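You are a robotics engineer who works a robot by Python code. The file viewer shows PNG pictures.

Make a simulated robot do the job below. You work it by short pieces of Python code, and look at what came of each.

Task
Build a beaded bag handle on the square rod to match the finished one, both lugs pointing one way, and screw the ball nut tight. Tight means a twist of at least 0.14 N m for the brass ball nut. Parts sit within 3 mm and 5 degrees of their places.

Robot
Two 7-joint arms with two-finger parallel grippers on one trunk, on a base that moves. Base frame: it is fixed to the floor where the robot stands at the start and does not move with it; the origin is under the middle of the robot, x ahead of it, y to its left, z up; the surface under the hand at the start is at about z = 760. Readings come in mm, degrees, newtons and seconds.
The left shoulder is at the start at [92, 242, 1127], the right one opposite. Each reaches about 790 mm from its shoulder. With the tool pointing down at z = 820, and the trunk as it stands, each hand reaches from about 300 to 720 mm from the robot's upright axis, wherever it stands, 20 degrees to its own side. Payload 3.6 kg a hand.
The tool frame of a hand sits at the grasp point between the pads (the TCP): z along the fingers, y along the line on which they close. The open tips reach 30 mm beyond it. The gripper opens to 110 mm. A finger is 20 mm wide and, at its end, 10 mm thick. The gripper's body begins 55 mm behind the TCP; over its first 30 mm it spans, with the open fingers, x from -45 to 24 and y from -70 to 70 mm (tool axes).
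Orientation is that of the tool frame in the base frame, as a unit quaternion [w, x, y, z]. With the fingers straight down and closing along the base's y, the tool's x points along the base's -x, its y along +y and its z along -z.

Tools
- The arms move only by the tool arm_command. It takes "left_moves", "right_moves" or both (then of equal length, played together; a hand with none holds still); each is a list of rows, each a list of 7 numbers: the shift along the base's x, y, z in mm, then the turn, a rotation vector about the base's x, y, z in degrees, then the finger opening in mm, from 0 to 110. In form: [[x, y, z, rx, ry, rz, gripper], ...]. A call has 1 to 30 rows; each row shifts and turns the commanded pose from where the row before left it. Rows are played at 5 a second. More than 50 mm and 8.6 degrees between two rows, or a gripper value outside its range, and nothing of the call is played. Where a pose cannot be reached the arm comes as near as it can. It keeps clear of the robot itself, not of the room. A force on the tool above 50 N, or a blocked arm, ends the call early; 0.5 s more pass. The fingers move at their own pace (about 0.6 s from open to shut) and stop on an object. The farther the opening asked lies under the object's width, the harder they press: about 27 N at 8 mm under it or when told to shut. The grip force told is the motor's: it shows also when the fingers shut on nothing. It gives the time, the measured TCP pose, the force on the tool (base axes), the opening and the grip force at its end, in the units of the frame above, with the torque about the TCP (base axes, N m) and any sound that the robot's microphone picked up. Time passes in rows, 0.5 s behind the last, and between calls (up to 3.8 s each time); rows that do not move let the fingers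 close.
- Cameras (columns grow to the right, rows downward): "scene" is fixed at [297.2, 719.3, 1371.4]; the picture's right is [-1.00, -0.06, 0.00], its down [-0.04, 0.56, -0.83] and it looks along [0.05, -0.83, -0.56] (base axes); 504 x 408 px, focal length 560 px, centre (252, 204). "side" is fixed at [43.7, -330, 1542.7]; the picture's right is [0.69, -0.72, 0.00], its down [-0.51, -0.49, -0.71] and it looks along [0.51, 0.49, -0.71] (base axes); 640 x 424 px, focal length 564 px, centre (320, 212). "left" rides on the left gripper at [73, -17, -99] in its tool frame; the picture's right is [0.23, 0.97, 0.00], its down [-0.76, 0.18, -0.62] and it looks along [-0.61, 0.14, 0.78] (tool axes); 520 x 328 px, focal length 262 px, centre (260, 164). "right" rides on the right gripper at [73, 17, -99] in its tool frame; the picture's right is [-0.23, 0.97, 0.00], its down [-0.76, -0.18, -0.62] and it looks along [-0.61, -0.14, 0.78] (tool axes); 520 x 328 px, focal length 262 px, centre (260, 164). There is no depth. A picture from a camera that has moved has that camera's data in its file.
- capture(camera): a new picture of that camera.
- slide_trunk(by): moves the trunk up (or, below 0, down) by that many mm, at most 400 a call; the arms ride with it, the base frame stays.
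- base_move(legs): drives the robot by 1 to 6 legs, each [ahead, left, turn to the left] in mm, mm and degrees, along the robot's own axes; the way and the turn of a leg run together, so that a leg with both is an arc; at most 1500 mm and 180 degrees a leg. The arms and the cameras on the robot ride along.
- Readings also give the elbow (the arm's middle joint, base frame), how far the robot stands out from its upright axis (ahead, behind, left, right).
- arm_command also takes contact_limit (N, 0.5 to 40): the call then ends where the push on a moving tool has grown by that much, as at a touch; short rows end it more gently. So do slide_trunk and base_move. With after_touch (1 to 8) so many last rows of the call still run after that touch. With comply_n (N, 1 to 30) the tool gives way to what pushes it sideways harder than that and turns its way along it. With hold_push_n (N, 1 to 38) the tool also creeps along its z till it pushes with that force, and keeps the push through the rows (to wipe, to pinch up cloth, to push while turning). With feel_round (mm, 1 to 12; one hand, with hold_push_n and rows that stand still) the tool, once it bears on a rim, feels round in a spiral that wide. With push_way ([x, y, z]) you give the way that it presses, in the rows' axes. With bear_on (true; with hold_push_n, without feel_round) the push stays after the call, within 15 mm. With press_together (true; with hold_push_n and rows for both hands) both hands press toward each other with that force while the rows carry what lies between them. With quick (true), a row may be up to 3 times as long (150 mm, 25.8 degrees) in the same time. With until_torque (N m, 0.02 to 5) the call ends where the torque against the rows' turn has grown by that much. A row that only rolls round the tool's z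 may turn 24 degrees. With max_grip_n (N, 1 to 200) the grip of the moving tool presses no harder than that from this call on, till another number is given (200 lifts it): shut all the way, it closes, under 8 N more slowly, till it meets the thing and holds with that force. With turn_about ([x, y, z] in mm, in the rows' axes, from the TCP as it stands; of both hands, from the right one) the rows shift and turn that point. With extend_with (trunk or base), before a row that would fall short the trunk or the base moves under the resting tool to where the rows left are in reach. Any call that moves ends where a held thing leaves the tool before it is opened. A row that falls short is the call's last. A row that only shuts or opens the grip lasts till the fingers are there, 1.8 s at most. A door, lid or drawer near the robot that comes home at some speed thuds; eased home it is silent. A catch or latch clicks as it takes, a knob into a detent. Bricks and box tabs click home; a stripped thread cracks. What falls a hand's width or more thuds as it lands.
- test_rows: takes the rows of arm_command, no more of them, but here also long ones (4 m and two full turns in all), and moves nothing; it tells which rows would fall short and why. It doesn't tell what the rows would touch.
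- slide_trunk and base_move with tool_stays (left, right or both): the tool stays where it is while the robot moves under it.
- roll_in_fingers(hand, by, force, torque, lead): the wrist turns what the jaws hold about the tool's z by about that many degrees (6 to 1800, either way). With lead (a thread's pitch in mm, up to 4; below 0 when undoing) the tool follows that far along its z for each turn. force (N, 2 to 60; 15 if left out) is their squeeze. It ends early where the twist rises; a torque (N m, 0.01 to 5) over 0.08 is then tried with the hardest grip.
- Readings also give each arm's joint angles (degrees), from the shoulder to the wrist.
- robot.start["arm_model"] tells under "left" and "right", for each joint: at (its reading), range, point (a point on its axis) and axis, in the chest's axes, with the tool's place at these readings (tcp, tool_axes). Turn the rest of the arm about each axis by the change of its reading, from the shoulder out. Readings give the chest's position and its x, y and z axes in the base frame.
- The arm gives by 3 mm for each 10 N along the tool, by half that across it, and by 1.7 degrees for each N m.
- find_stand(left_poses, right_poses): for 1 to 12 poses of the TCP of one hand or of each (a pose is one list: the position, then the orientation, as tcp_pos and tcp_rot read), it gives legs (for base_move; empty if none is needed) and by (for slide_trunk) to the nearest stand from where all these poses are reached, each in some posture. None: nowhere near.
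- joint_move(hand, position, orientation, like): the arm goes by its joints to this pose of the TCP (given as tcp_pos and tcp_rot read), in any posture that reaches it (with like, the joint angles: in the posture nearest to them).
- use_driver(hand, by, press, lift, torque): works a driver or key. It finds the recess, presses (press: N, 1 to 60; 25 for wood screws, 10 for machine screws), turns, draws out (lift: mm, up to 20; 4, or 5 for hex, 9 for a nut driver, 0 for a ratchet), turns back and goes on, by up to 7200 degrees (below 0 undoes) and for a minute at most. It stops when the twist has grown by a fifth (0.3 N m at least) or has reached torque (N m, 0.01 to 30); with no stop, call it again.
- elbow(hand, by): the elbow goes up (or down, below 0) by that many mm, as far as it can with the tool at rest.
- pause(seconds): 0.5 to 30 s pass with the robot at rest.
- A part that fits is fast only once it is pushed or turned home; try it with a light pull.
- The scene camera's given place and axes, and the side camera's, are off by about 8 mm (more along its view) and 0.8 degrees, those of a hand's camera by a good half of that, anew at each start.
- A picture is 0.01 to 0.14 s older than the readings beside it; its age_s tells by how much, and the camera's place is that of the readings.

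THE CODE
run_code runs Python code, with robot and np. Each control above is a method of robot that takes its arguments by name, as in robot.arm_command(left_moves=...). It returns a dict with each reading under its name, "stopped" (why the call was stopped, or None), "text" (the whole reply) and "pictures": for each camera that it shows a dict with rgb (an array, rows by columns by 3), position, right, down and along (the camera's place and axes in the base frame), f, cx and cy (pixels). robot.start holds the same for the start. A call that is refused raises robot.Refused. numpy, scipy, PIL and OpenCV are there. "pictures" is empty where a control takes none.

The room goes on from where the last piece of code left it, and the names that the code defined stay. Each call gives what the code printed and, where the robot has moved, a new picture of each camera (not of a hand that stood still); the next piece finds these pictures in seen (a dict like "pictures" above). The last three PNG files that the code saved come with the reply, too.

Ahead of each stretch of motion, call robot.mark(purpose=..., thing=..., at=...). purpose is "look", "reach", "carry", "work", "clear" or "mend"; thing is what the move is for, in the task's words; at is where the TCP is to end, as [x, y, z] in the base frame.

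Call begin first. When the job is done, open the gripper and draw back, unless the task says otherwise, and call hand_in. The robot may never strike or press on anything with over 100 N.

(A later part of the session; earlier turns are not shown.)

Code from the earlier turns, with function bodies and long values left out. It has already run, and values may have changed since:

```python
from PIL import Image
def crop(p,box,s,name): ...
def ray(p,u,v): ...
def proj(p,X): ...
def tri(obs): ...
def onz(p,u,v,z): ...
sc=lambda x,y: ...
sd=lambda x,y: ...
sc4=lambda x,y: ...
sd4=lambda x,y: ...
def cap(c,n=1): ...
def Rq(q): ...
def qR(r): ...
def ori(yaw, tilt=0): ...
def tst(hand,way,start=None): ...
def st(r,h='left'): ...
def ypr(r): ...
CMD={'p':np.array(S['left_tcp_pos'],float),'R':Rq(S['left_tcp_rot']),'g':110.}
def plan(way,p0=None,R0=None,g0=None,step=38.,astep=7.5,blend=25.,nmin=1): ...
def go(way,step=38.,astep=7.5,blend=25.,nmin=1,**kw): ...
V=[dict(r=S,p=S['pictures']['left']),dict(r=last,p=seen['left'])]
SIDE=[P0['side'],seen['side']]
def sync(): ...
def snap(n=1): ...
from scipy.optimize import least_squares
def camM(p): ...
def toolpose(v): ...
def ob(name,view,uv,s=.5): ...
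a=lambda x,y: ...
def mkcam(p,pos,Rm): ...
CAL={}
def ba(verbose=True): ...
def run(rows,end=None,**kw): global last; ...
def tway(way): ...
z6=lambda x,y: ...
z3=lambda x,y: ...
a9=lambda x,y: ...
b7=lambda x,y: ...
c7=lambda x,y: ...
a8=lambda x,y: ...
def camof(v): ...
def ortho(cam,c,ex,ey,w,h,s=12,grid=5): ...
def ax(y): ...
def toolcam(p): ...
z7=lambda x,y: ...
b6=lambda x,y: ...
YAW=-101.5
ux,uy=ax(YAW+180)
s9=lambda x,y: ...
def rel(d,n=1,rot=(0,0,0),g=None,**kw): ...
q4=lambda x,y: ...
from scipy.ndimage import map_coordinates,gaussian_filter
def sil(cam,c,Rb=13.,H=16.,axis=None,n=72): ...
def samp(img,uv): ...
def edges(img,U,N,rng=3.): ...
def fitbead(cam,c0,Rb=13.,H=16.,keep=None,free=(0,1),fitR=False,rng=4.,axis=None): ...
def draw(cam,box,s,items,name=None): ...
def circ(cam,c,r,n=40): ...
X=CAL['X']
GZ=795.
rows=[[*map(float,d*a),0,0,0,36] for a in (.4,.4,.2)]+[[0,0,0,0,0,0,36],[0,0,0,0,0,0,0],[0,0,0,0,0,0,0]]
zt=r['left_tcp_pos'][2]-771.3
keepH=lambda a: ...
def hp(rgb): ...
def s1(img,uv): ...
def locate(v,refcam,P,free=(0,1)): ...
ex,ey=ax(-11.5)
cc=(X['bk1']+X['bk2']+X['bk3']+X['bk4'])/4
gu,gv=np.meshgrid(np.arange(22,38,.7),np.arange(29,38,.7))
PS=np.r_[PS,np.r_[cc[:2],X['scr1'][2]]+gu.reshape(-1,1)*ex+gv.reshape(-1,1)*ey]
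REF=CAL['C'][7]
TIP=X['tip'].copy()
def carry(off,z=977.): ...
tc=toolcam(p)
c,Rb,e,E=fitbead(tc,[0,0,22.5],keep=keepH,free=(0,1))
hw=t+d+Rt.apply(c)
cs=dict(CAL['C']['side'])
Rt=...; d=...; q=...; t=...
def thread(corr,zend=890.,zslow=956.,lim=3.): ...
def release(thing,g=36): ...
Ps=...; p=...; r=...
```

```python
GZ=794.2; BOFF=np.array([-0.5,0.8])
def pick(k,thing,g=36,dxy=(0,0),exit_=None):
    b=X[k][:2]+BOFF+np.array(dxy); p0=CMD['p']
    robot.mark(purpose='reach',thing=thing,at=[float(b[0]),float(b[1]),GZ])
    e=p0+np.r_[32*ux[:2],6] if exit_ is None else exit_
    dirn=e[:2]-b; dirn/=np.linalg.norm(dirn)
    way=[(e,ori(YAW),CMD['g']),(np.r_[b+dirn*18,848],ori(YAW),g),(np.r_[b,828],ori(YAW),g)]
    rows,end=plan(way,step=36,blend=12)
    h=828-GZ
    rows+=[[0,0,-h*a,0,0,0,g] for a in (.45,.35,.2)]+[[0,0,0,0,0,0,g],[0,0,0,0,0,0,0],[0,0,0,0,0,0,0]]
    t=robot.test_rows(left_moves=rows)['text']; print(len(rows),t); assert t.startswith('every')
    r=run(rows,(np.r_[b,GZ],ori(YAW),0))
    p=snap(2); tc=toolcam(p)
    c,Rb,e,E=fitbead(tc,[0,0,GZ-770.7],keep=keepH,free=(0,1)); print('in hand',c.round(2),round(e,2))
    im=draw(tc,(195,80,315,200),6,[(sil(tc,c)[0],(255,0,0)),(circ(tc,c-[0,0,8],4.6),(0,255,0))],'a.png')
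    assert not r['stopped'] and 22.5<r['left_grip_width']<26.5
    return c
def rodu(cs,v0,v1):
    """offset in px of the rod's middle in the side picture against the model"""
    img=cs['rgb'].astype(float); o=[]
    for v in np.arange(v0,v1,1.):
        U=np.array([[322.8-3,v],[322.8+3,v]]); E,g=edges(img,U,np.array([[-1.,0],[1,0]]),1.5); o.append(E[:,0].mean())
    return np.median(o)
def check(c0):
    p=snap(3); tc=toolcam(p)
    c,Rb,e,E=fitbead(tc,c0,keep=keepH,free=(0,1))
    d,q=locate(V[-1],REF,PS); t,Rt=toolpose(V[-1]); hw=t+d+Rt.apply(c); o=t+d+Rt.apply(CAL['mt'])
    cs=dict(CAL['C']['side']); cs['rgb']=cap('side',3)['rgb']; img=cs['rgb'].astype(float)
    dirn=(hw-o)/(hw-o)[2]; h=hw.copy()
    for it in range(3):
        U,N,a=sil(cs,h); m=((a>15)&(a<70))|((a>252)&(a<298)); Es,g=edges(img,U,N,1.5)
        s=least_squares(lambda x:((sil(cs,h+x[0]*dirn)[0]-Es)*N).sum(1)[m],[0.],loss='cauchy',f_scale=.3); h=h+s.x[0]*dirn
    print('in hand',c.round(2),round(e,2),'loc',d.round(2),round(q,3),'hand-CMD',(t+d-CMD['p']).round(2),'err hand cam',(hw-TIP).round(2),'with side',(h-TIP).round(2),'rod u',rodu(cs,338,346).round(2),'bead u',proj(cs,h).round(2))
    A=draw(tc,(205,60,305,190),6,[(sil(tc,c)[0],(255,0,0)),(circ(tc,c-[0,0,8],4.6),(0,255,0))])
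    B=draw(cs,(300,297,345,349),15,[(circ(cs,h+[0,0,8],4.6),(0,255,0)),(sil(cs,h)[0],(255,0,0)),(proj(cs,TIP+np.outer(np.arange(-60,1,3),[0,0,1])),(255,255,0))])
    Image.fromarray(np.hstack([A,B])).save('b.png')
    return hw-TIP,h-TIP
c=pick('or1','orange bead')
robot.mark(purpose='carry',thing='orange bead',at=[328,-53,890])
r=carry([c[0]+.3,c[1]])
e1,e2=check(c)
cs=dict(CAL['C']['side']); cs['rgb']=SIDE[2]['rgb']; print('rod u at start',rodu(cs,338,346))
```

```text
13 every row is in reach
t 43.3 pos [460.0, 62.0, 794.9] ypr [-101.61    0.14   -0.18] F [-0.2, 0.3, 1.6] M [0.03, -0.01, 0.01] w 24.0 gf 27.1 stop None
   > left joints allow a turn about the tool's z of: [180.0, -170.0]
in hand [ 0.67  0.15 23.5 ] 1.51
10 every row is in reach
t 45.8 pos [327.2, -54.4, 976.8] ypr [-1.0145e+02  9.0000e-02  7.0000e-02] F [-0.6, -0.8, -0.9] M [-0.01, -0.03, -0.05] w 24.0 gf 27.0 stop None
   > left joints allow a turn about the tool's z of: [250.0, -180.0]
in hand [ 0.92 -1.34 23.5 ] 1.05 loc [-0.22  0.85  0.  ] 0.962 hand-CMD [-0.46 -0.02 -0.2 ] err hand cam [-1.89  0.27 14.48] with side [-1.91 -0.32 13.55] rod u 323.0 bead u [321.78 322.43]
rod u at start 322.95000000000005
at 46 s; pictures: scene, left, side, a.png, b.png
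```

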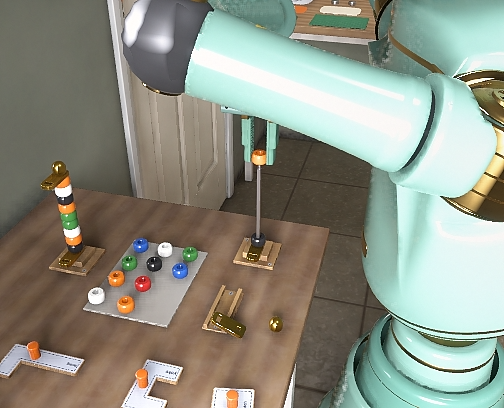

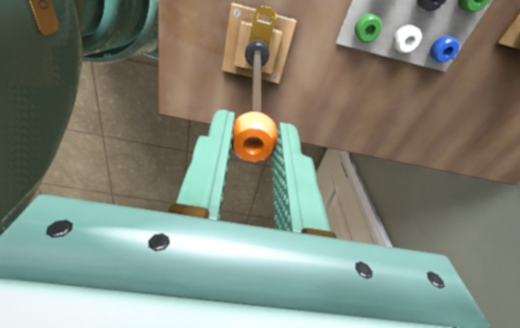

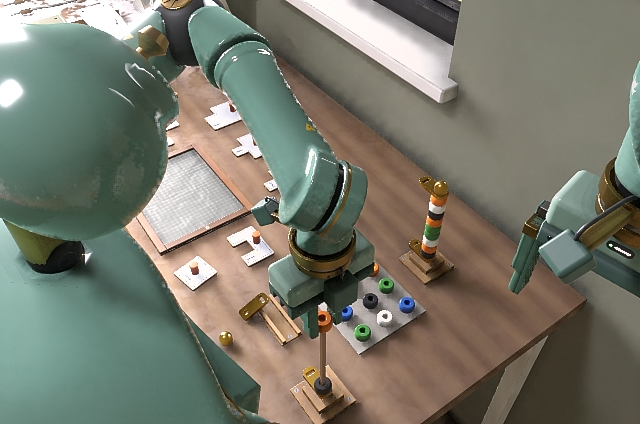

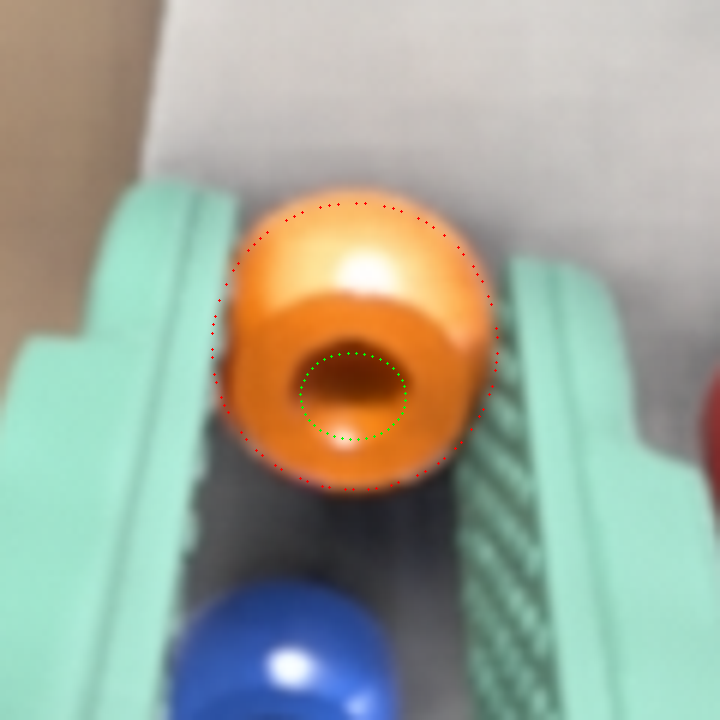

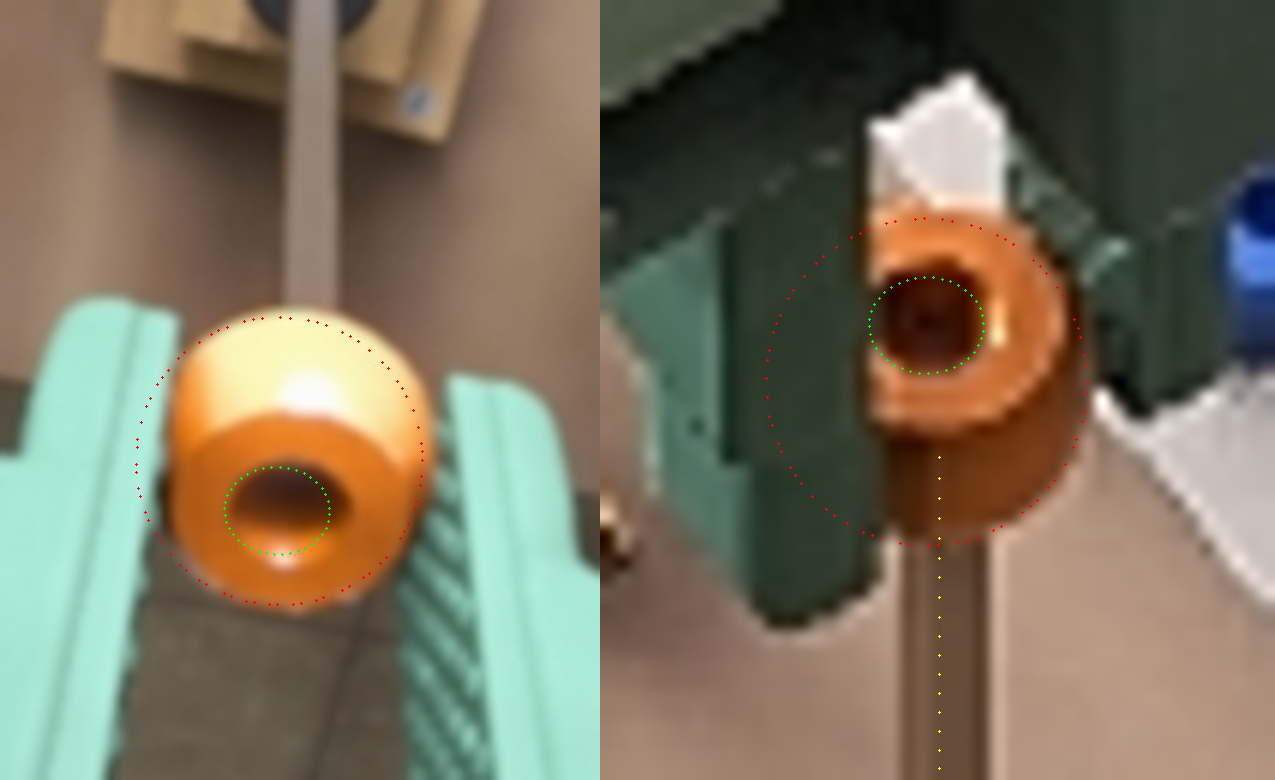

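```python
def inhand(p,z):
    tc=toolcam(p); best=None
    for x0 in (0.,1.5,-1.5):
        c,Rb,e,E=fitbead(tc,[x0,-.3,z],Rb=13.2,keep=keepH,free=(0,),fitR=True,rng=3.)
        sc_=e+.3*abs(Rb-13.3)
        if best is None or sc_<best[0]: best=(sc_,c,Rb,e)
    return best[1:]
def check(c0,new=True):
    p=snap(3) if new else V[-1]['p']; tc=toolcam(p)
    c,Rb,e=inhand(p,c0[2])
    d,q=locate(V[-1],REF,PS); t,Rt=toolpose(V[-1]); t[2]=(t[2]+2*(CMD['p'][2]-.3))/3; hw=t+d+Rt.apply(c); o=t+d+Rt.apply(CAL['mt'])
    cs=dict(CAL['C']['side']); cs['rgb']=cap('side',3)['rgb']; img=cs['rgb'].astype(float)
    print('in hand',c.round(2),round(Rb,2),round(e,2),'loc',d.round(2),round(q,3),'hand-CMD',(t+d-CMD['p']).round(2),'err',(hw-TIP).round(2),'rod u',rodu(cs,338,346).round(2),'bead u',proj(cs,hw).round(2))
    A=draw(tc,(205,60,305,190),6,[(sil(tc,c,Rb)[0],(255,0,0)),(circ(tc,c-[0,0,8],5),(0,255,0)),(proj(tc,Rt.inv().apply(TIP+np.outer(np.arange(-120,1,4),[0,0,1])-t-d)),(255,255,0))])
    B=draw(cs,(300,297,345,349),15,[(circ(cs,hw+[0,0,8],5),(0,255,0)),(sil(cs,hw)[0],(255,0,0)),(proj(cs,TIP+np.outer(np.arange(-60,1,3),[0,0,1])),(255,255,0))])
    Image.fromarray(np.hstack([A,B])).save('b.png')
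    return hw-TIP
def pick(k,thing,g=36,dxy=(0,0),exit_=None):
    b=X[k][:2]+BOFF+np.array(dxy); p0=CMD['p']
    robot.mark(purpose='reach',thing=thing,at=[float(b[0]),float(b[1]),GZ])
    e=p0+np.r_[32*ux[:2],6] if exit_ is None else exit_
    dirn=e[:2]-b; dirn/=np.linalg.norm(dirn)
    way=[(e,ori(YAW),CMD['g']),(np.r_[b+dirn*18,848],ori(YAW),g),(np.r_[b,828],ori(YAW),g)]
    rows,end=plan(way,step=36,blend=12)
    h=828-GZ
    rows+=[[0,0,-h*a,0,0,0,g] for a in (.45,.35,.2)]+[[0,0,0,0,0,0,g],[0,0,0,0,0,0,0],[0,0,0,0,0,0,0]]
    t=robot.test_rows(left_moves=rows)['text']; print(len(rows),t); assert t.startswith('every')
    r=run(rows,(np.r_[b,GZ],ori(YAW),0))
    p=snap(2); tc=toolcam(p)
    c,Rb,e=inhand(p,GZ-770.7); print('in hand',c.round(2),round(Rb,2),round(e,2))
    im=draw(tc,(195,80,315,200),6,[(sil(tc,c,Rb)[0],(255,0,0)),(circ(tc,c-[0,0,8],5),(0,255,0))],'a.png')
    assert not r['stopped'] and 22.5<r['left_grip_width']<26.5
    return c
err=check(c,new=False)
```

```text
in hand [ 1.23 -0.3  23.5 ] 13.57 0.19 loc [-0.22  0.85  0.  ] 0.962 hand-CMD [-0.46 -0.02 -0.27] err [-0.81  0.37 14.42] rod u 323.0 bead u [321.98 321.13]
at 46 s; pictures: b.png
```

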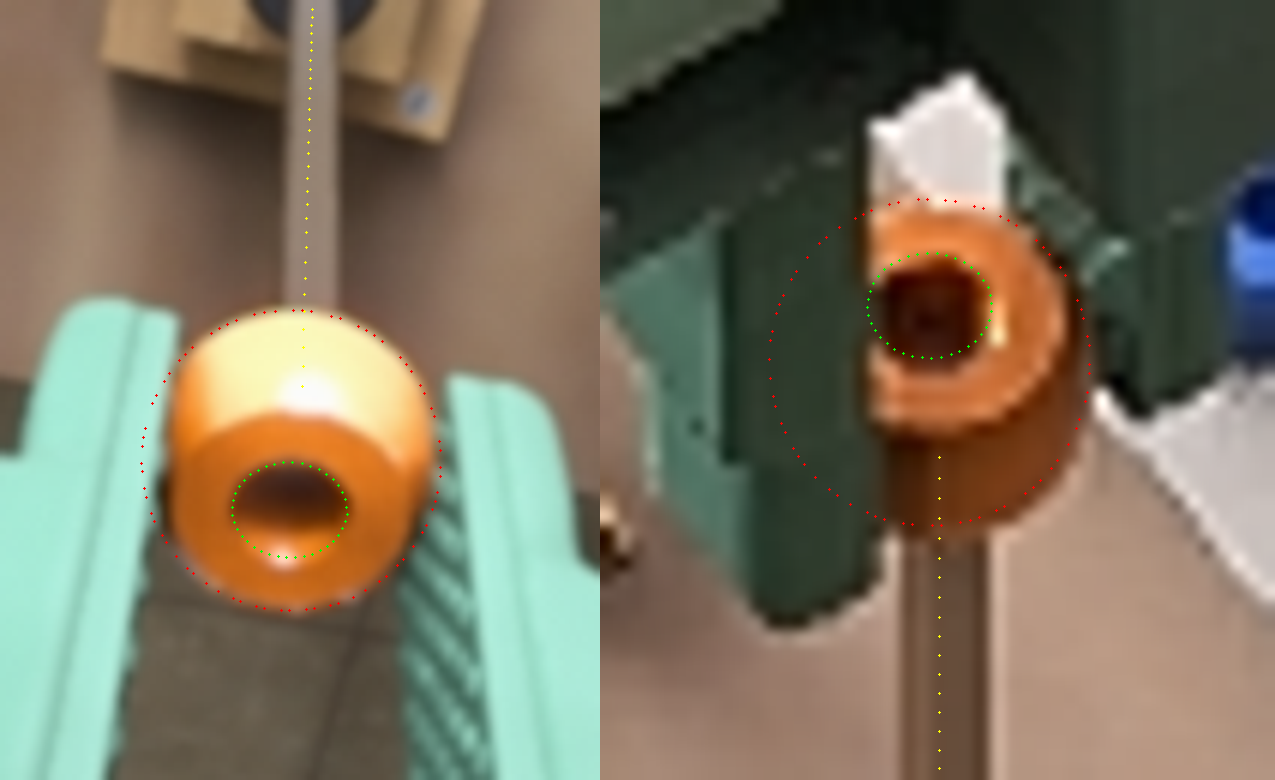

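```python
TIP[:2]+=[0.5,-0.1]
def finish(thing,corr,zend=890.):
    r=thread(np.array(corr),zend=zend)
    p=snap(1); A=crop(p,(190,0,330,230),4,'c.png')
    ok=not r['stopped'] and abs(r['left_tcp_pos'][2]-zend)<3 and 'touch' not in r['text']
    if ok:
        r=release(thing); p=snap(1); B=crop(p,(190,0,330,230),4,'c.png')
        Ps=cap('side',1); Cc=crop(Ps,(280,309,360,424),8,'c.png')
        Image.fromarray(np.hstack([np.array(A),np.array(B),np.array(Cc)])).save('c.png')
    return ok
ok=finish('orange bead',[1.2,-0.3])
if ok:
    c=pick('wh1','white bead',g=35)
    robot.mark(purpose='carry',thing='white bead',at=[328,-53,890])
    r=carry([c[0],c[1]])
    err=check(c)
```

```text
t 50.5 pos [328.8, -54.5, 891.6] ypr [-1.0145e+02  9.0000e-02  7.0000e-02] F [0.0, 0.2, -0.5] M [-0.04, -0.02, 0.01] w 24.0 gf 27.0 stop None
   > left joints allow a turn about the tool's z of: [240.0, -180.0]
t 51.3 pos [329.2, -54.7, 891.3] ypr [-1.0145e+02  9.0000e-02  7.0000e-02] F [0.6, 0.2, 0.6] M [0.03, 0.0, 0.01] w 36.1 gf 0.2 stop None
   > left joints allow a turn about the tool's z of: [240.0, -180.0]
13 every row is in reach
t 54.4 pos [489.6, -38.3, 794.0] ypr [-101.61    0.      0.  ] F [0.6, -0.3, 0.0] M [-0.03, -0.01, -0.01] w 23.6 gf 26.9 stop None
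   > left joints allow a turn about the tool's z of: [180.0, -190.0]
in hand [-0.9 -0.3 23.5] 13.65 0.19
9 every row is in reach
t 56.6 pos [329.6, -51.0, 977.1] ypr [-101.45    0.      0.  ] F [0.5, 0.1, -0.1] M [-0.03, 0.0, 0.02] w 23.6 gf 27.0 stop None
   > left joints allow a turn about the tool's z of: [250.0, -180.0]
in hand [-0.73 -0.3  23.5 ] 13.65 0.1 loc [-1.11  1.01  0.  ] 0.965 hand-CMD [-0.26  1.89 -0.17] err [-0.23  2.04 14.52] rod u 323.0 bead u [321.64 319.79]
at 57 s; pictures: scene, left, side, c.png, a.png, b.png
```

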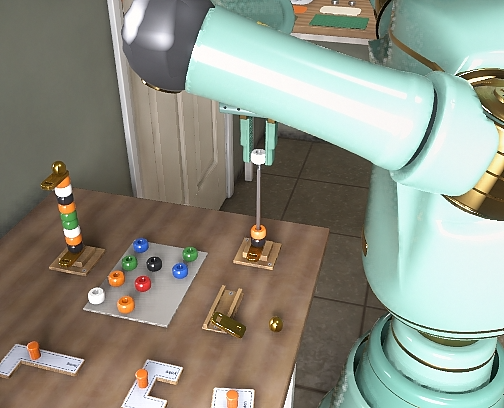

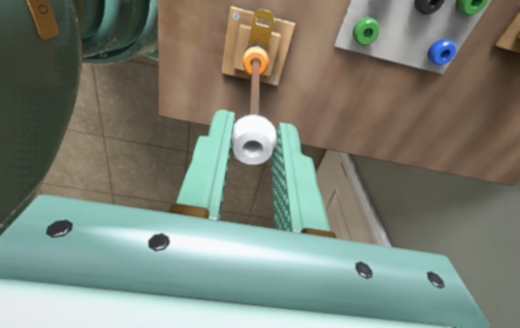

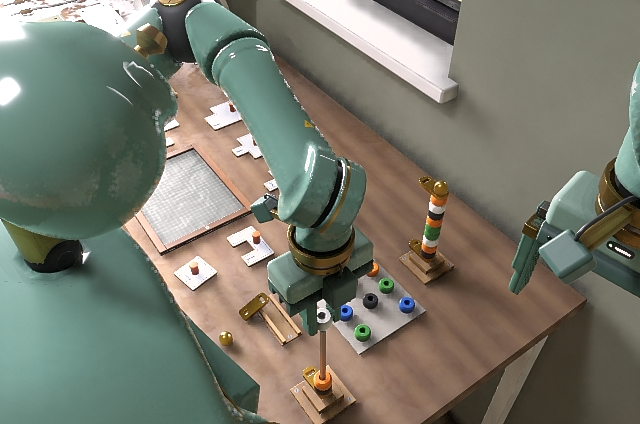

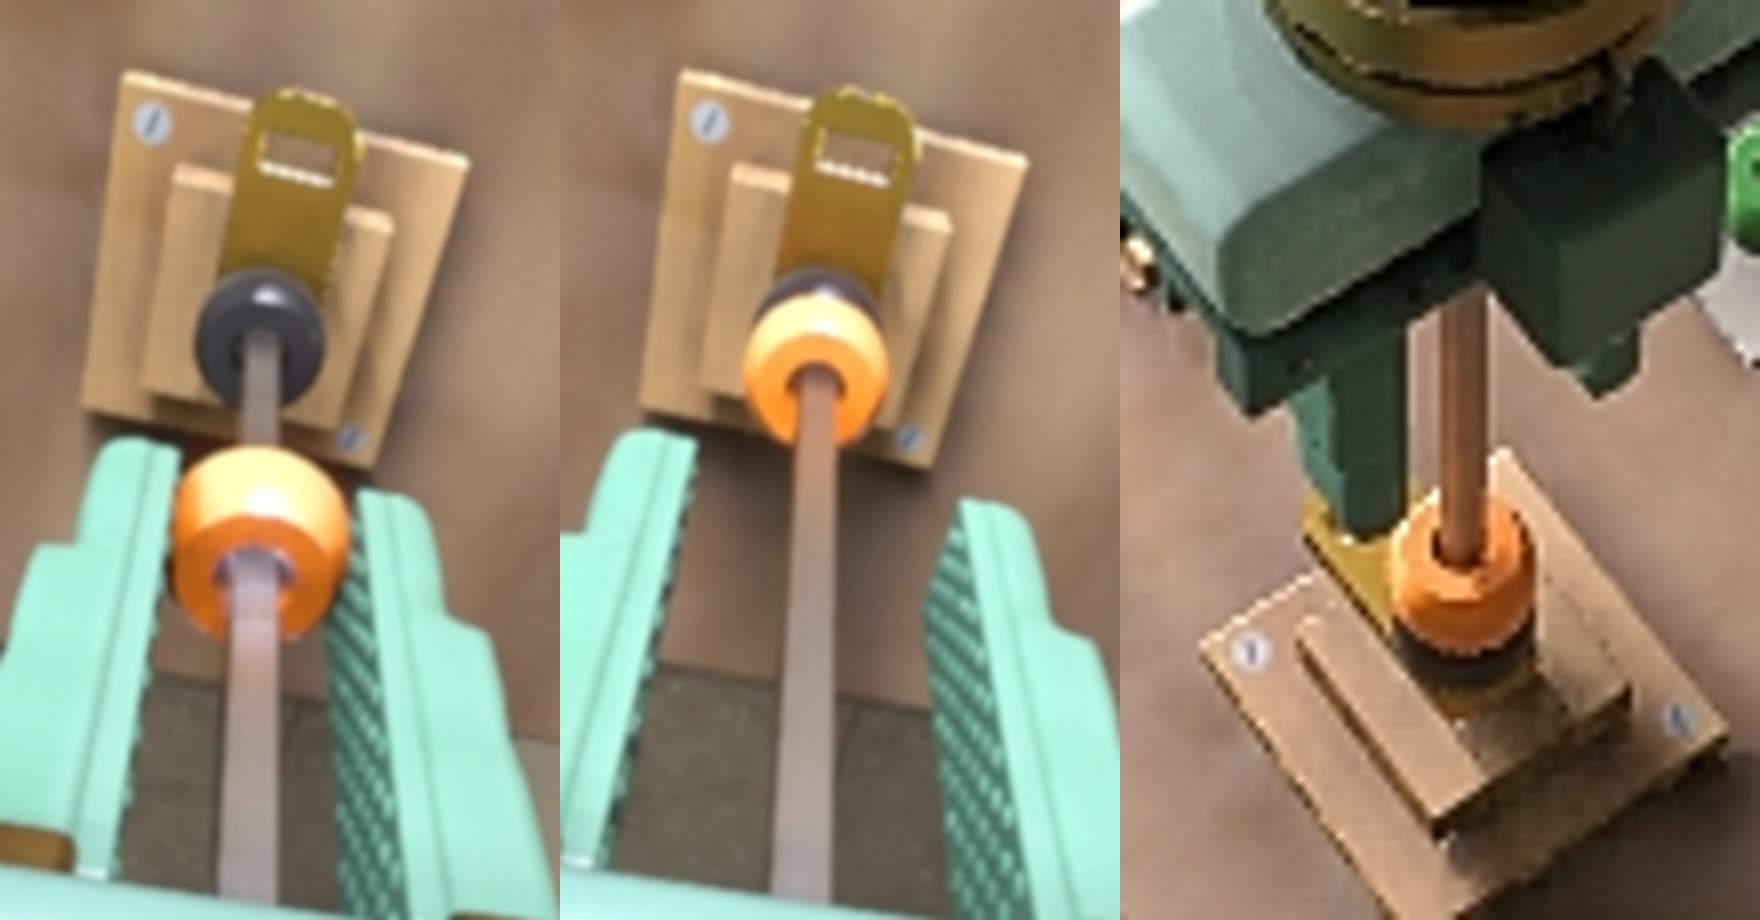

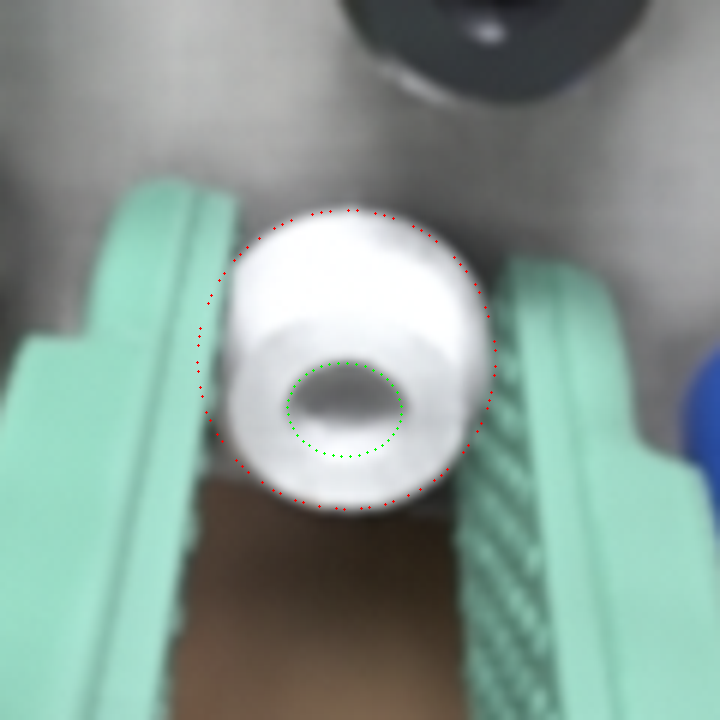

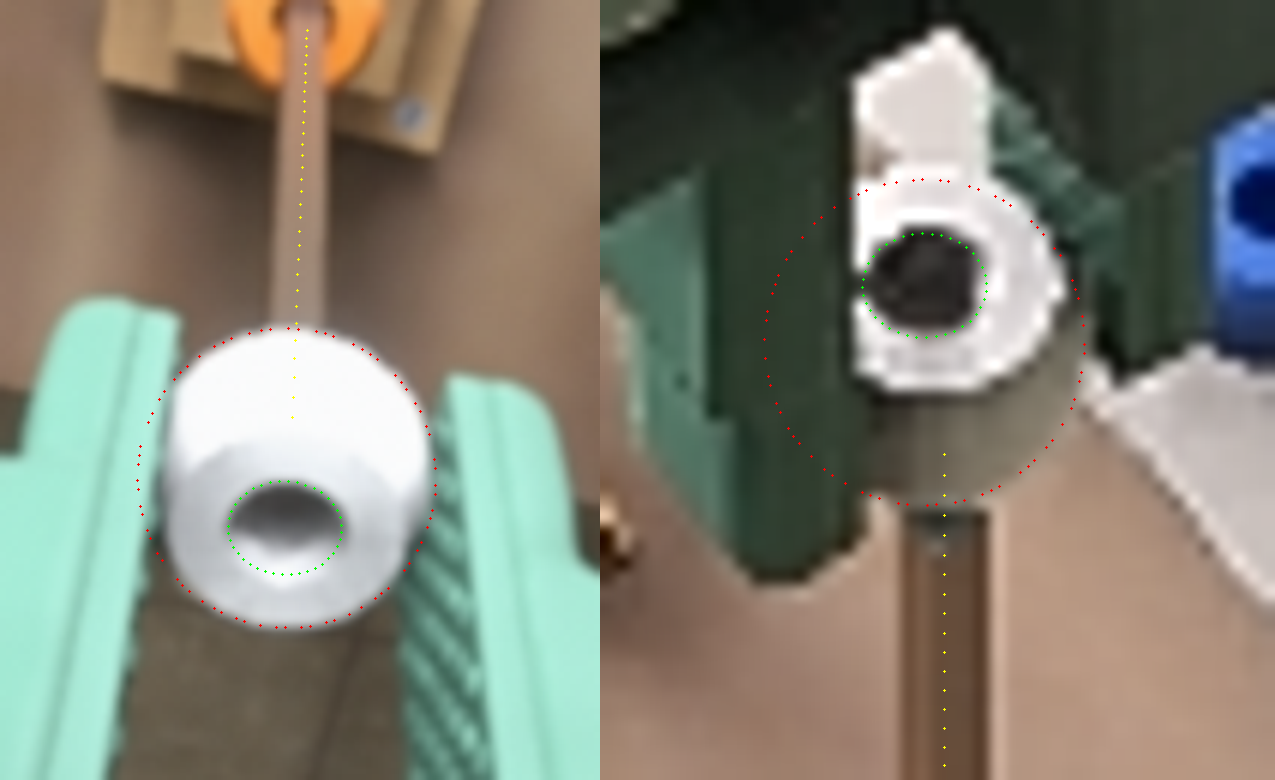

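```python
ok=finish('white bead',[0.3,-2.1])
if ok:
    d,q=locate(V[-1],REF,PS); print('bottom hand-CMD',(toolpose(V[-1])[0]+d-CMD['p']).round(2))
    c=pick('green1','green bead',g=36)
    robot.mark(purpose='carry',thing='green bead',at=[328,-53,890])
    r=carry([c[0]+1.2,c[1]])
    err=check(c)
```

```text
t 61.5 pos [329.7, -53.8, 891.6] ypr [-101.45    0.      0.  ] F [-0.2, -0.6, 0.5] M [0.03, 0.01, -0.02] w 23.6 gf 26.8 stop None
   > left joints allow a turn about the tool's z of: [240.0, -180.0]
t 62.3 pos [329.3, -53.5, 891.7] ypr [-1.0161e+02  1.6000e-01 -2.0000e-02] F [-0.2, 0.8, -0.2] M [-0.01, 0.02, 0.0] w 35.9 gf 0.0 stop None
   > left joints allow a turn about the tool's z of: [240.0, -180.0]
bottom hand-CMD [-0.06  1.21  1.7 ]
12 every row is in reach
t 65.2 pos [443.3, -29.1, 795.8] ypr [-1.0161e+02  1.6000e-01 -2.0000e-02] F [1.2, -0.8, -0.2] M [-0.02, 0.0, -0.05] w 23.7 gf 26.6 stop None
   > left joints allow a turn about the tool's z of: [190.0, -190.0]
in hand [ 0.06 -0.3  23.5 ] 13.29 0.12
9 every row is in reach
t 67.4 pos [329.8, -53.2, 978.2] ypr [-1.0145e+02  1.6000e-01 -2.0000e-02] F [-0.3, -0.4, 1.0] M [0.03, -0.03, 0.01] w 23.7 gf 27.1 stop None
   > left joints allow a turn about the tool's z of: [250.0, -180.0]
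in hand [ 0.47 -0.3  23.5 ] 13.31 0.09 loc [-1.65  0.43  0.  ] 0.964 hand-CMD [-0.17  1.23  0.2 ] err [-0.3   0.48 14.88] rod u 323.0 bead u [322.54 320.4 ]
at 67 s; pictures: scene, side, c.png, a.png, b.png
```

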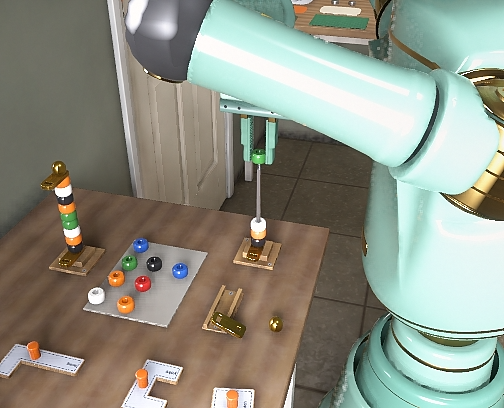

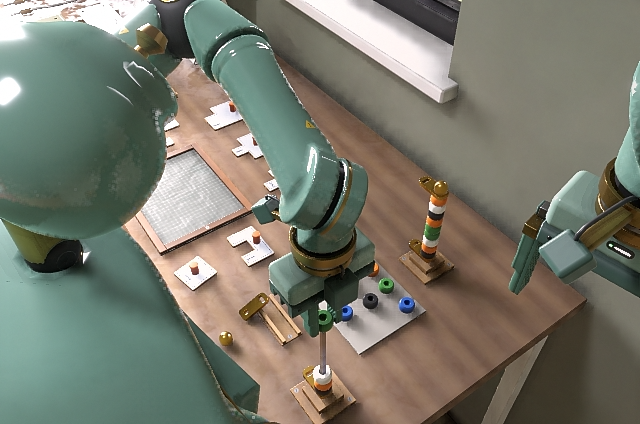

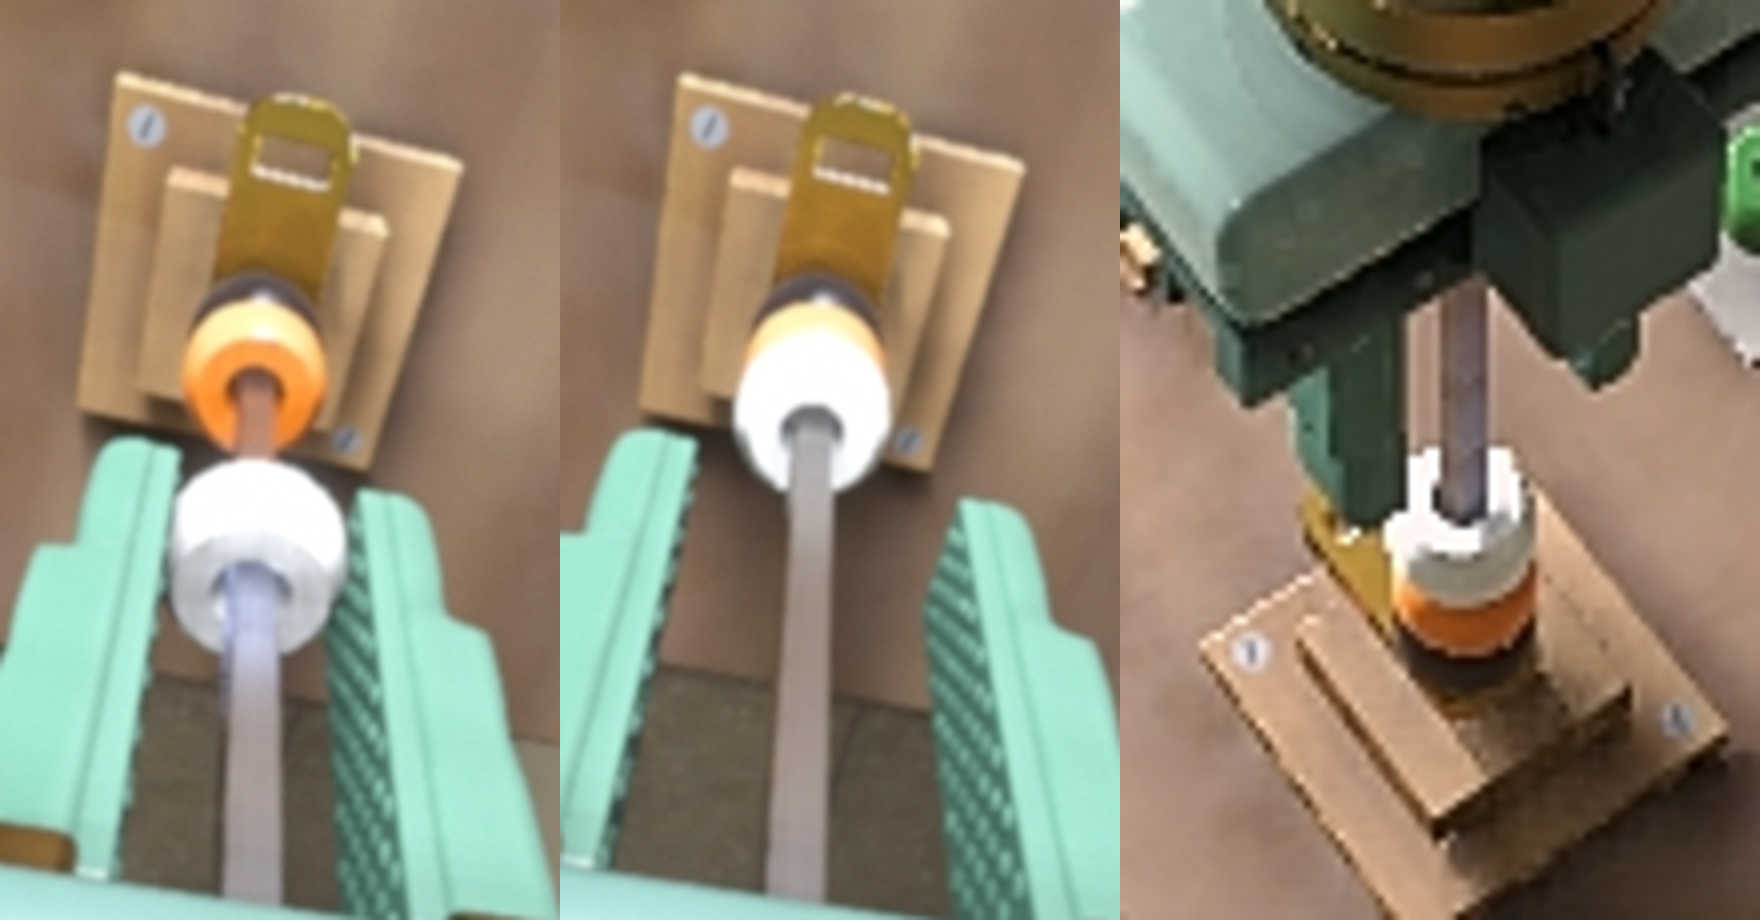

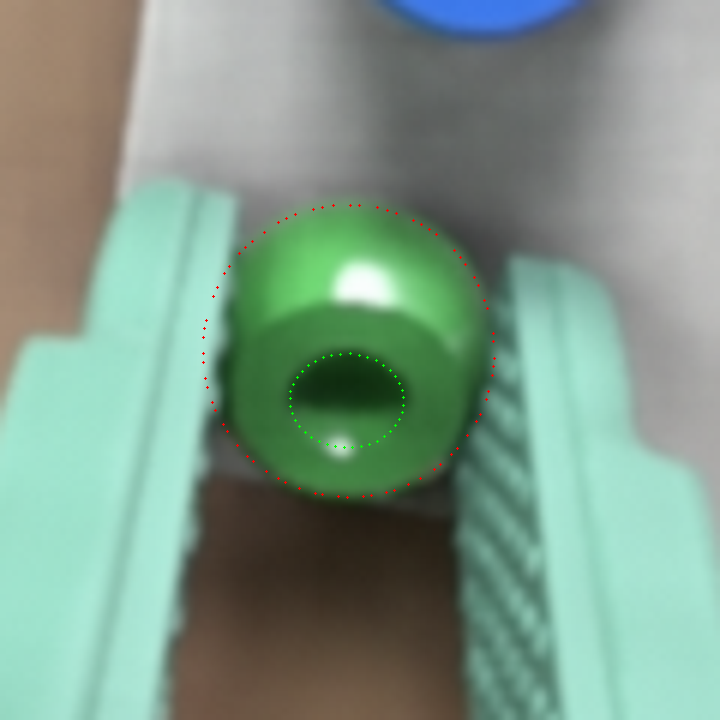

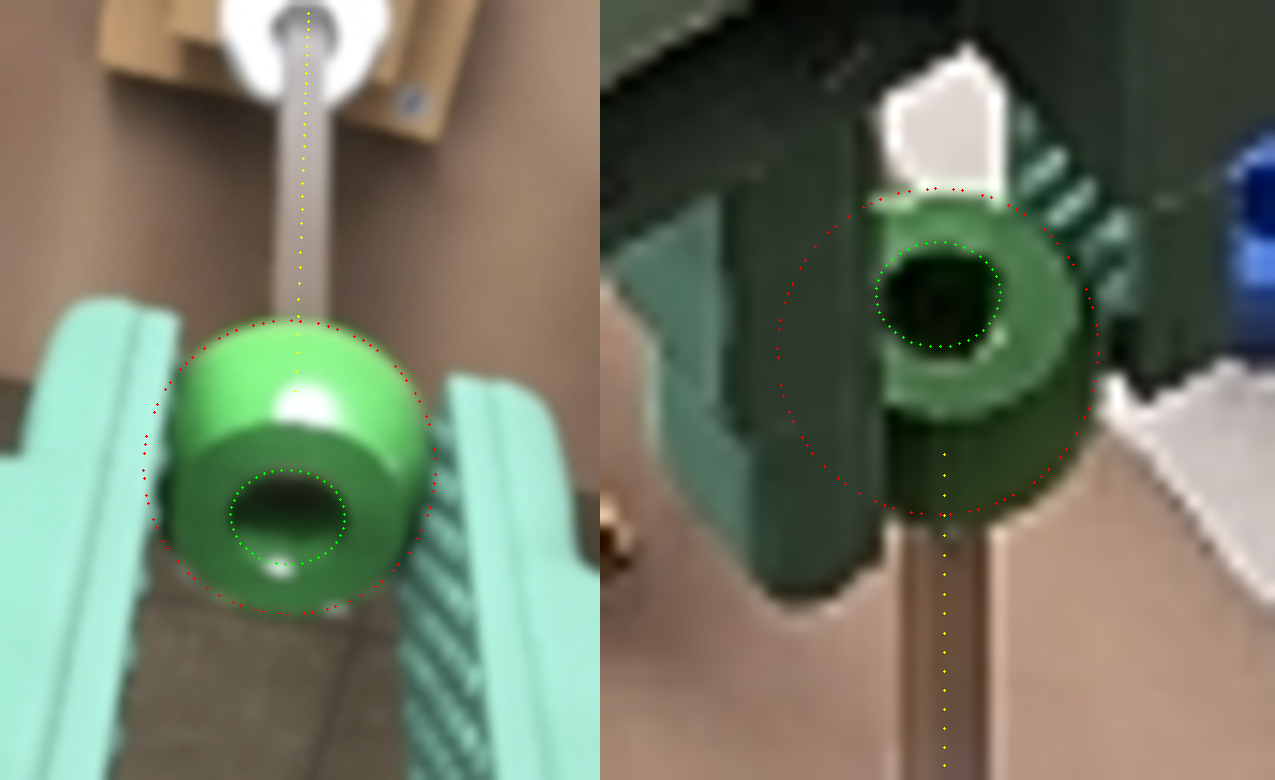

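```python
def finish(thing,corr,zend=890.,g=36):
    r=thread(np.array(corr),zend=zend)
    p=snap(1); A=crop(p,(190,0,330,230),4,'c.png')
    ok=not r['stopped'] and abs(r['left_tcp_pos'][2]-zend)<3.5 and 'touch' not in r['text']
    if ok:
        r=release(thing,g); p=snap(1); B=crop(p,(190,0,330,230),4,'c.png')
        Ps=cap('side',1); Cc=crop(Ps,(280,309,360,424),8,'c.png')
        Image.fromarray(np.hstack([np.array(A),np.array(B),np.array(Cc)])).save('c.png')
    return ok
ok=finish('green bead',[0.2,-0.3],g=33)
if ok:
    c=pick('green2','green bead',g=33,dxy=(0.7,-0.8))
    robot.mark(purpose='carry',thing='green bead',at=[328,-53,890])
    r=carry([c[0]+1.4,c[1]]); print(r['left_joint angles'],r['left_elbow'])
    err=check(c)
```

```text
t 72.2 pos [328.9, -55.4, 891.3] ypr [-1.0145e+02  7.0000e-02 -9.0000e-02] F [0.4, -0.3, -1.0] M [0.03, 0.04, 0.01] w 23.7 gf 26.7 stop None
   > left joints allow a turn about the tool's z of: [240.0, -180.0]
t 73.0 pos [328.5, -55.3, 891.9] ypr [-1.0161e+02  7.0000e-02 -9.0000e-02] F [0.5, 0.8, -0.8] M [0.05, -0.01, -0.02] w 32.8 gf 0.0 stop None
   > left joints allow a turn about the tool's z of: [240.0, -180.0]
15 every row is in reach
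t 76.6 pos [541.5, 0.7, 796.1] ypr [-1.0161e+02  1.6000e-01 -2.0000e-02] F [0.3, -0.3, 0.1] M [0.01, -0.03, -0.01] w 24.0 gf 26.9 stop None
   > left joints allow a turn about the tool's z of: [160.0, -200.0]
in hand [ 0.49 -0.3  23.5 ] 13.32 0.4
10 every row is in reach
t 79.0 pos [328.5, -55.5, 977.3] ypr [-1.0161e+02  1.6000e-01 -2.0000e-02] F [0.7, 0.1, -0.7] M [0.02, 0.02, 0.03] w 24.0 gf 26.4 stop None
   > left joints allow a turn about the tool's z of: [250.0, -180.0]
[122.8, 1.3, -98.6, 112.8, 133.3, -89.4, 32.4] [385.6, 220.0, 1235.7]
in hand [ 1.24 -0.3  23.5 ] 13.17 0.1 loc [-1.02  1.39  0.  ] 0.962 hand-CMD [-0.71  0.5  -0.1 ] err [-0.85 -0.09 14.59] rod u 323.0 bead u [322.57 321.09]
at 79 s; pictures: scene, side, c.png, a.png, b.png
```

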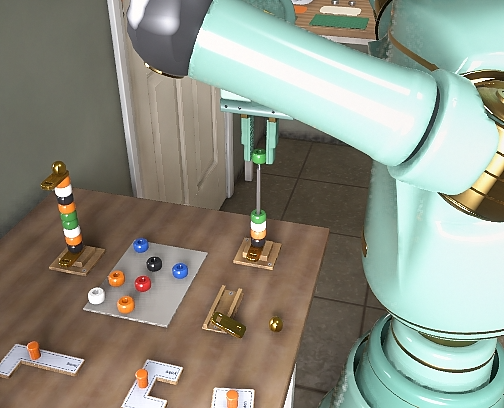

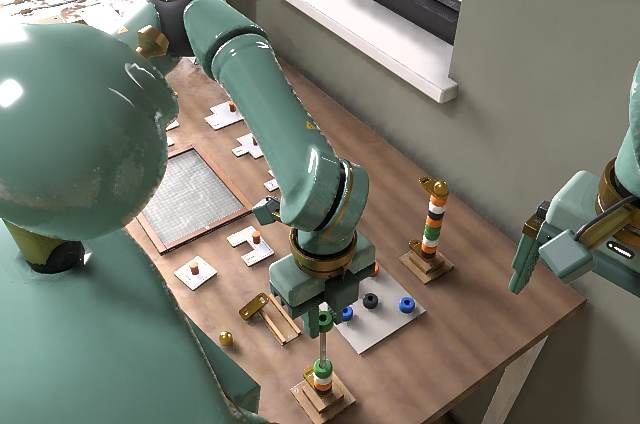

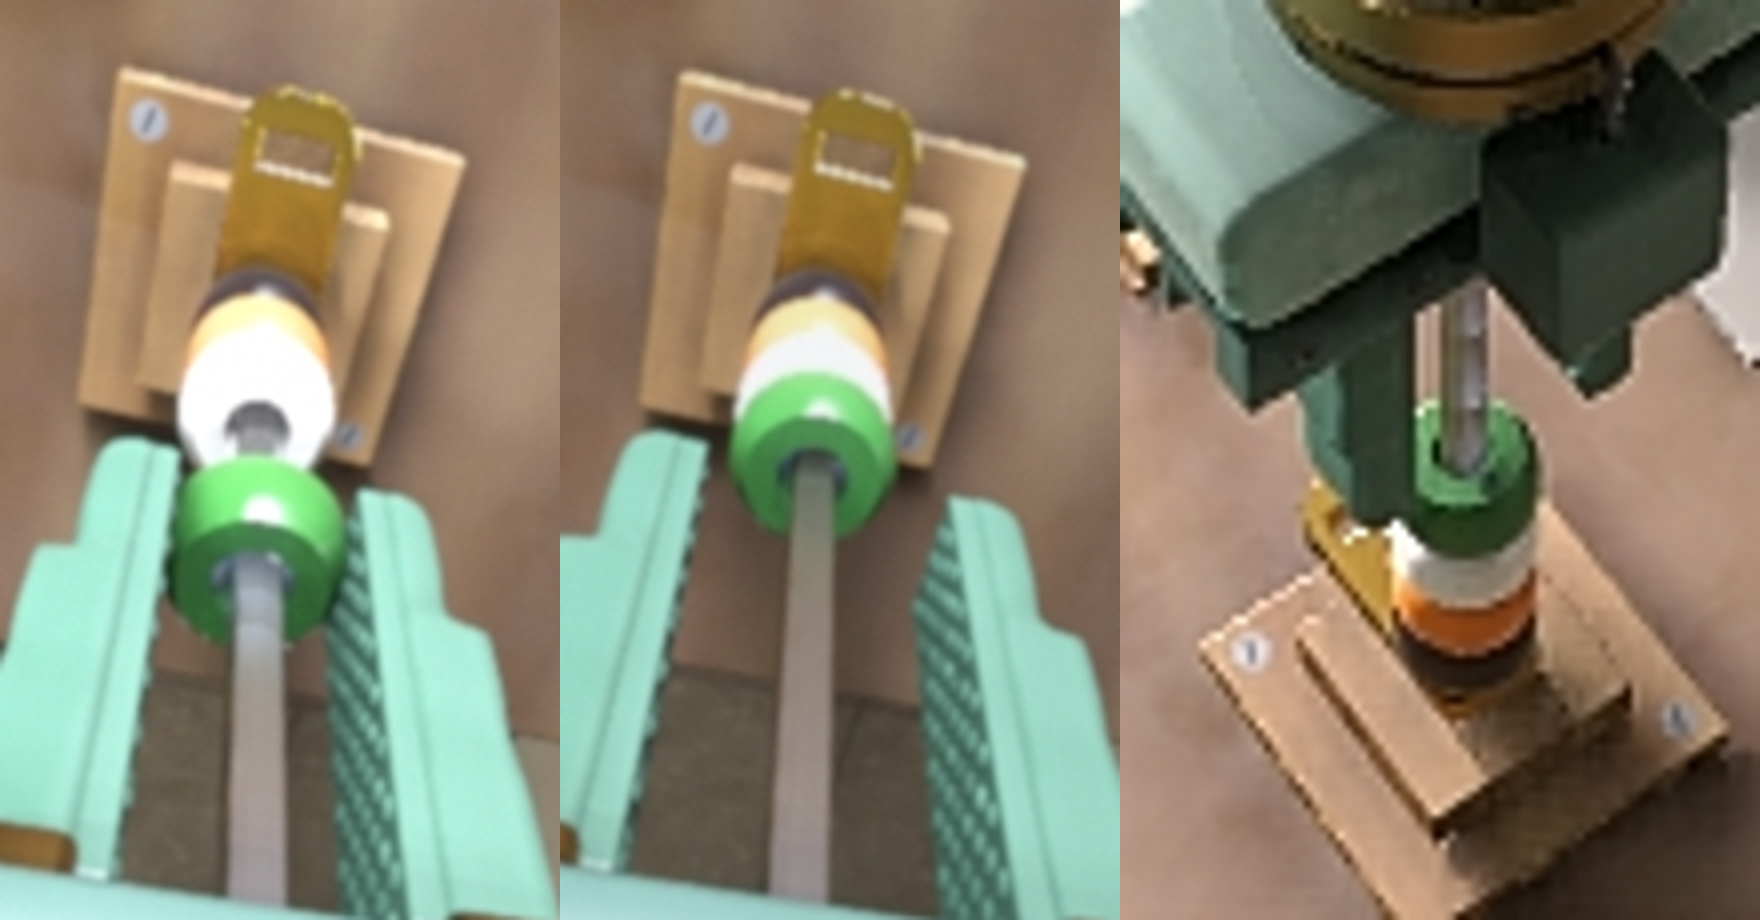

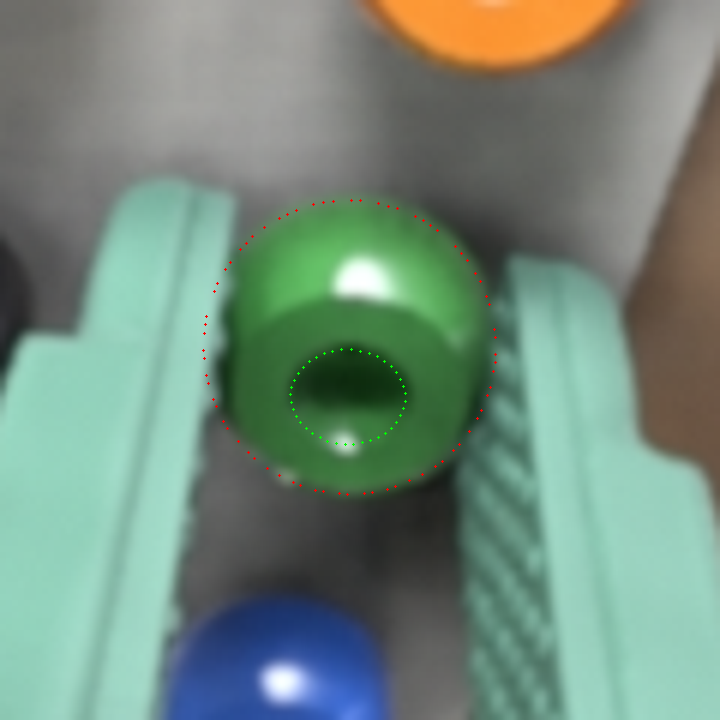

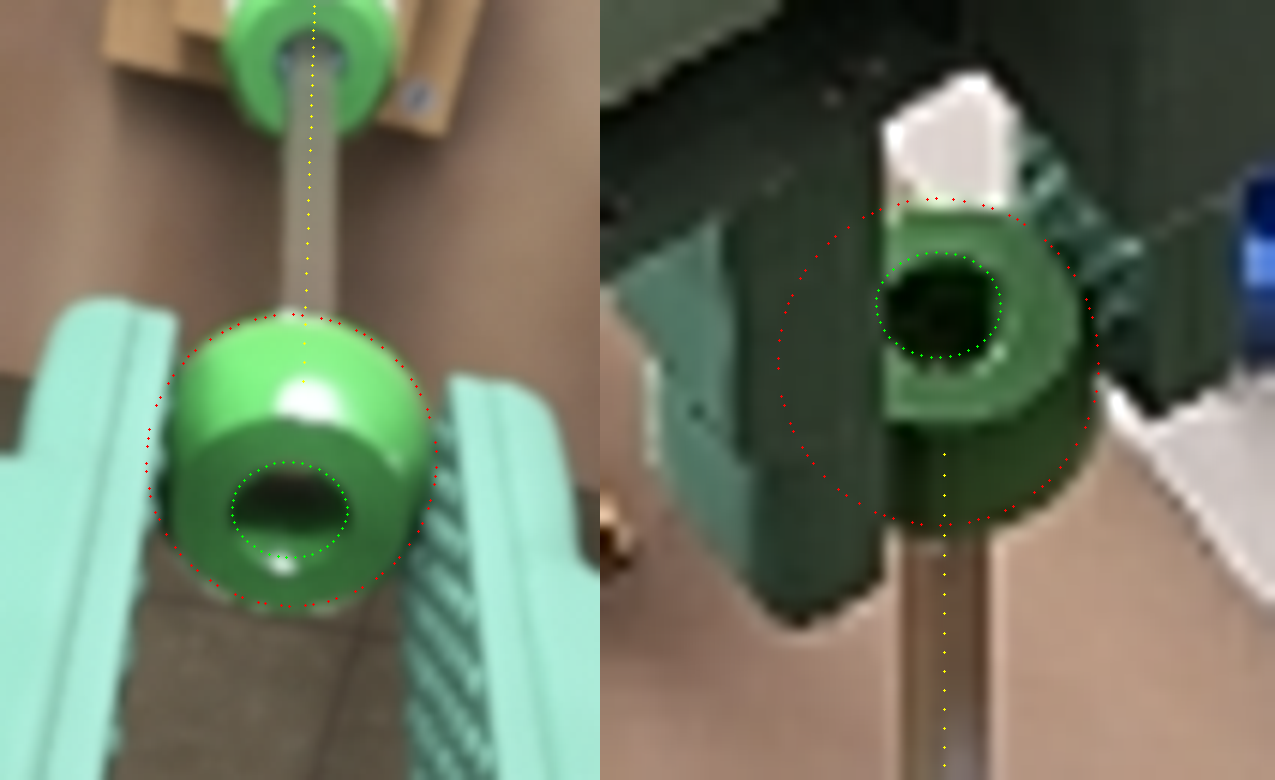

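```python
ok=finish('green bead',[0.9,0.4],g=36)
if ok:
    cam=camof(V[-1]); d,q=locate(V[-1],REF,PS); cam['position']=cam['position']+d
    cb,Rb,e,E=fitbead(cam,[*TIP[:2],853],keep=lambda a:(a<60)|((a>120)&(a<200))|(a>340),free=(0,2),Rb=13.2); print('top bead',cb,e)
    c=pick('or2','orange bead',g=36,dxy=(0,-0.8))
    robot.mark(purpose='carry',thing='orange bead',at=[328,-53,894])
    r=carry([c[0]+.5,c[1]-.4]); print(r['left_joint angles'],r['left_elbow'])
    err=check(c)
```

```text
t 83.8 pos [330.1, -53.5, 891.5] ypr [-1.0145e+02  1.6000e-01 -2.0000e-02] F [0.4, -0.7, 1.0] M [0.0, 0.02, 0.0] w 24.0 gf 27.3 stop None
   > left joints allow a turn about the tool's z of: [240.0, -180.0]
t 84.6 pos [328.9, -52.6, 892.2] ypr [-101.45    0.15   -0.18] F [0.3, 0.0, 1.1] M [0.01, -0.01, -0.01] w 36.4 gf 0.0 stop None
   > left joints allow a turn about the tool's z of: [240.0, -180.0]
top bead [327.5310809  -52.70374407 856.2704046 ] 0.39809230872214174
15 every row is in reach
t 88.2 pos [521.1, 99.1, 795.3] ypr [-101.61    0.18    0.14] F [0.2, -0.1, 0.2] M [-0.04, -0.04, 0.01] w 23.8 gf 27.4 stop None
   > left joints allow a turn about the tool's z of: [160.0, -200.0]
in hand [ 1.48 -0.3  23.5 ] 13.41 0.1
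11 every row is in reach
t 90.9 pos [328.1, -53.5, 977.8] ypr [-101.61    0.11    0.23] F [-0.4, 0.1, 0.2] M [-0.01, -0.01, 0.0] w 23.8 gf 26.9 stop None
   > left joints allow a turn about the tool's z of: [250.0, -180.0]
[124.7, 1.3, -100.0, 113.1, 133.5, -87.0, 30.8] [381.0, 219.5, 1243.2]
in hand [ 1.46 -0.3  23.5 ] 13.51 0.11 loc [0.03 0.33 0.  ] 0.961 hand-CMD [-0.44  1.61  0.07] err [-0.09  1.1  14.75] rod u 323.0 bead u [322.29 320.06]
at 91 s; pictures: scene, side, c.png, a.png, b.png
```

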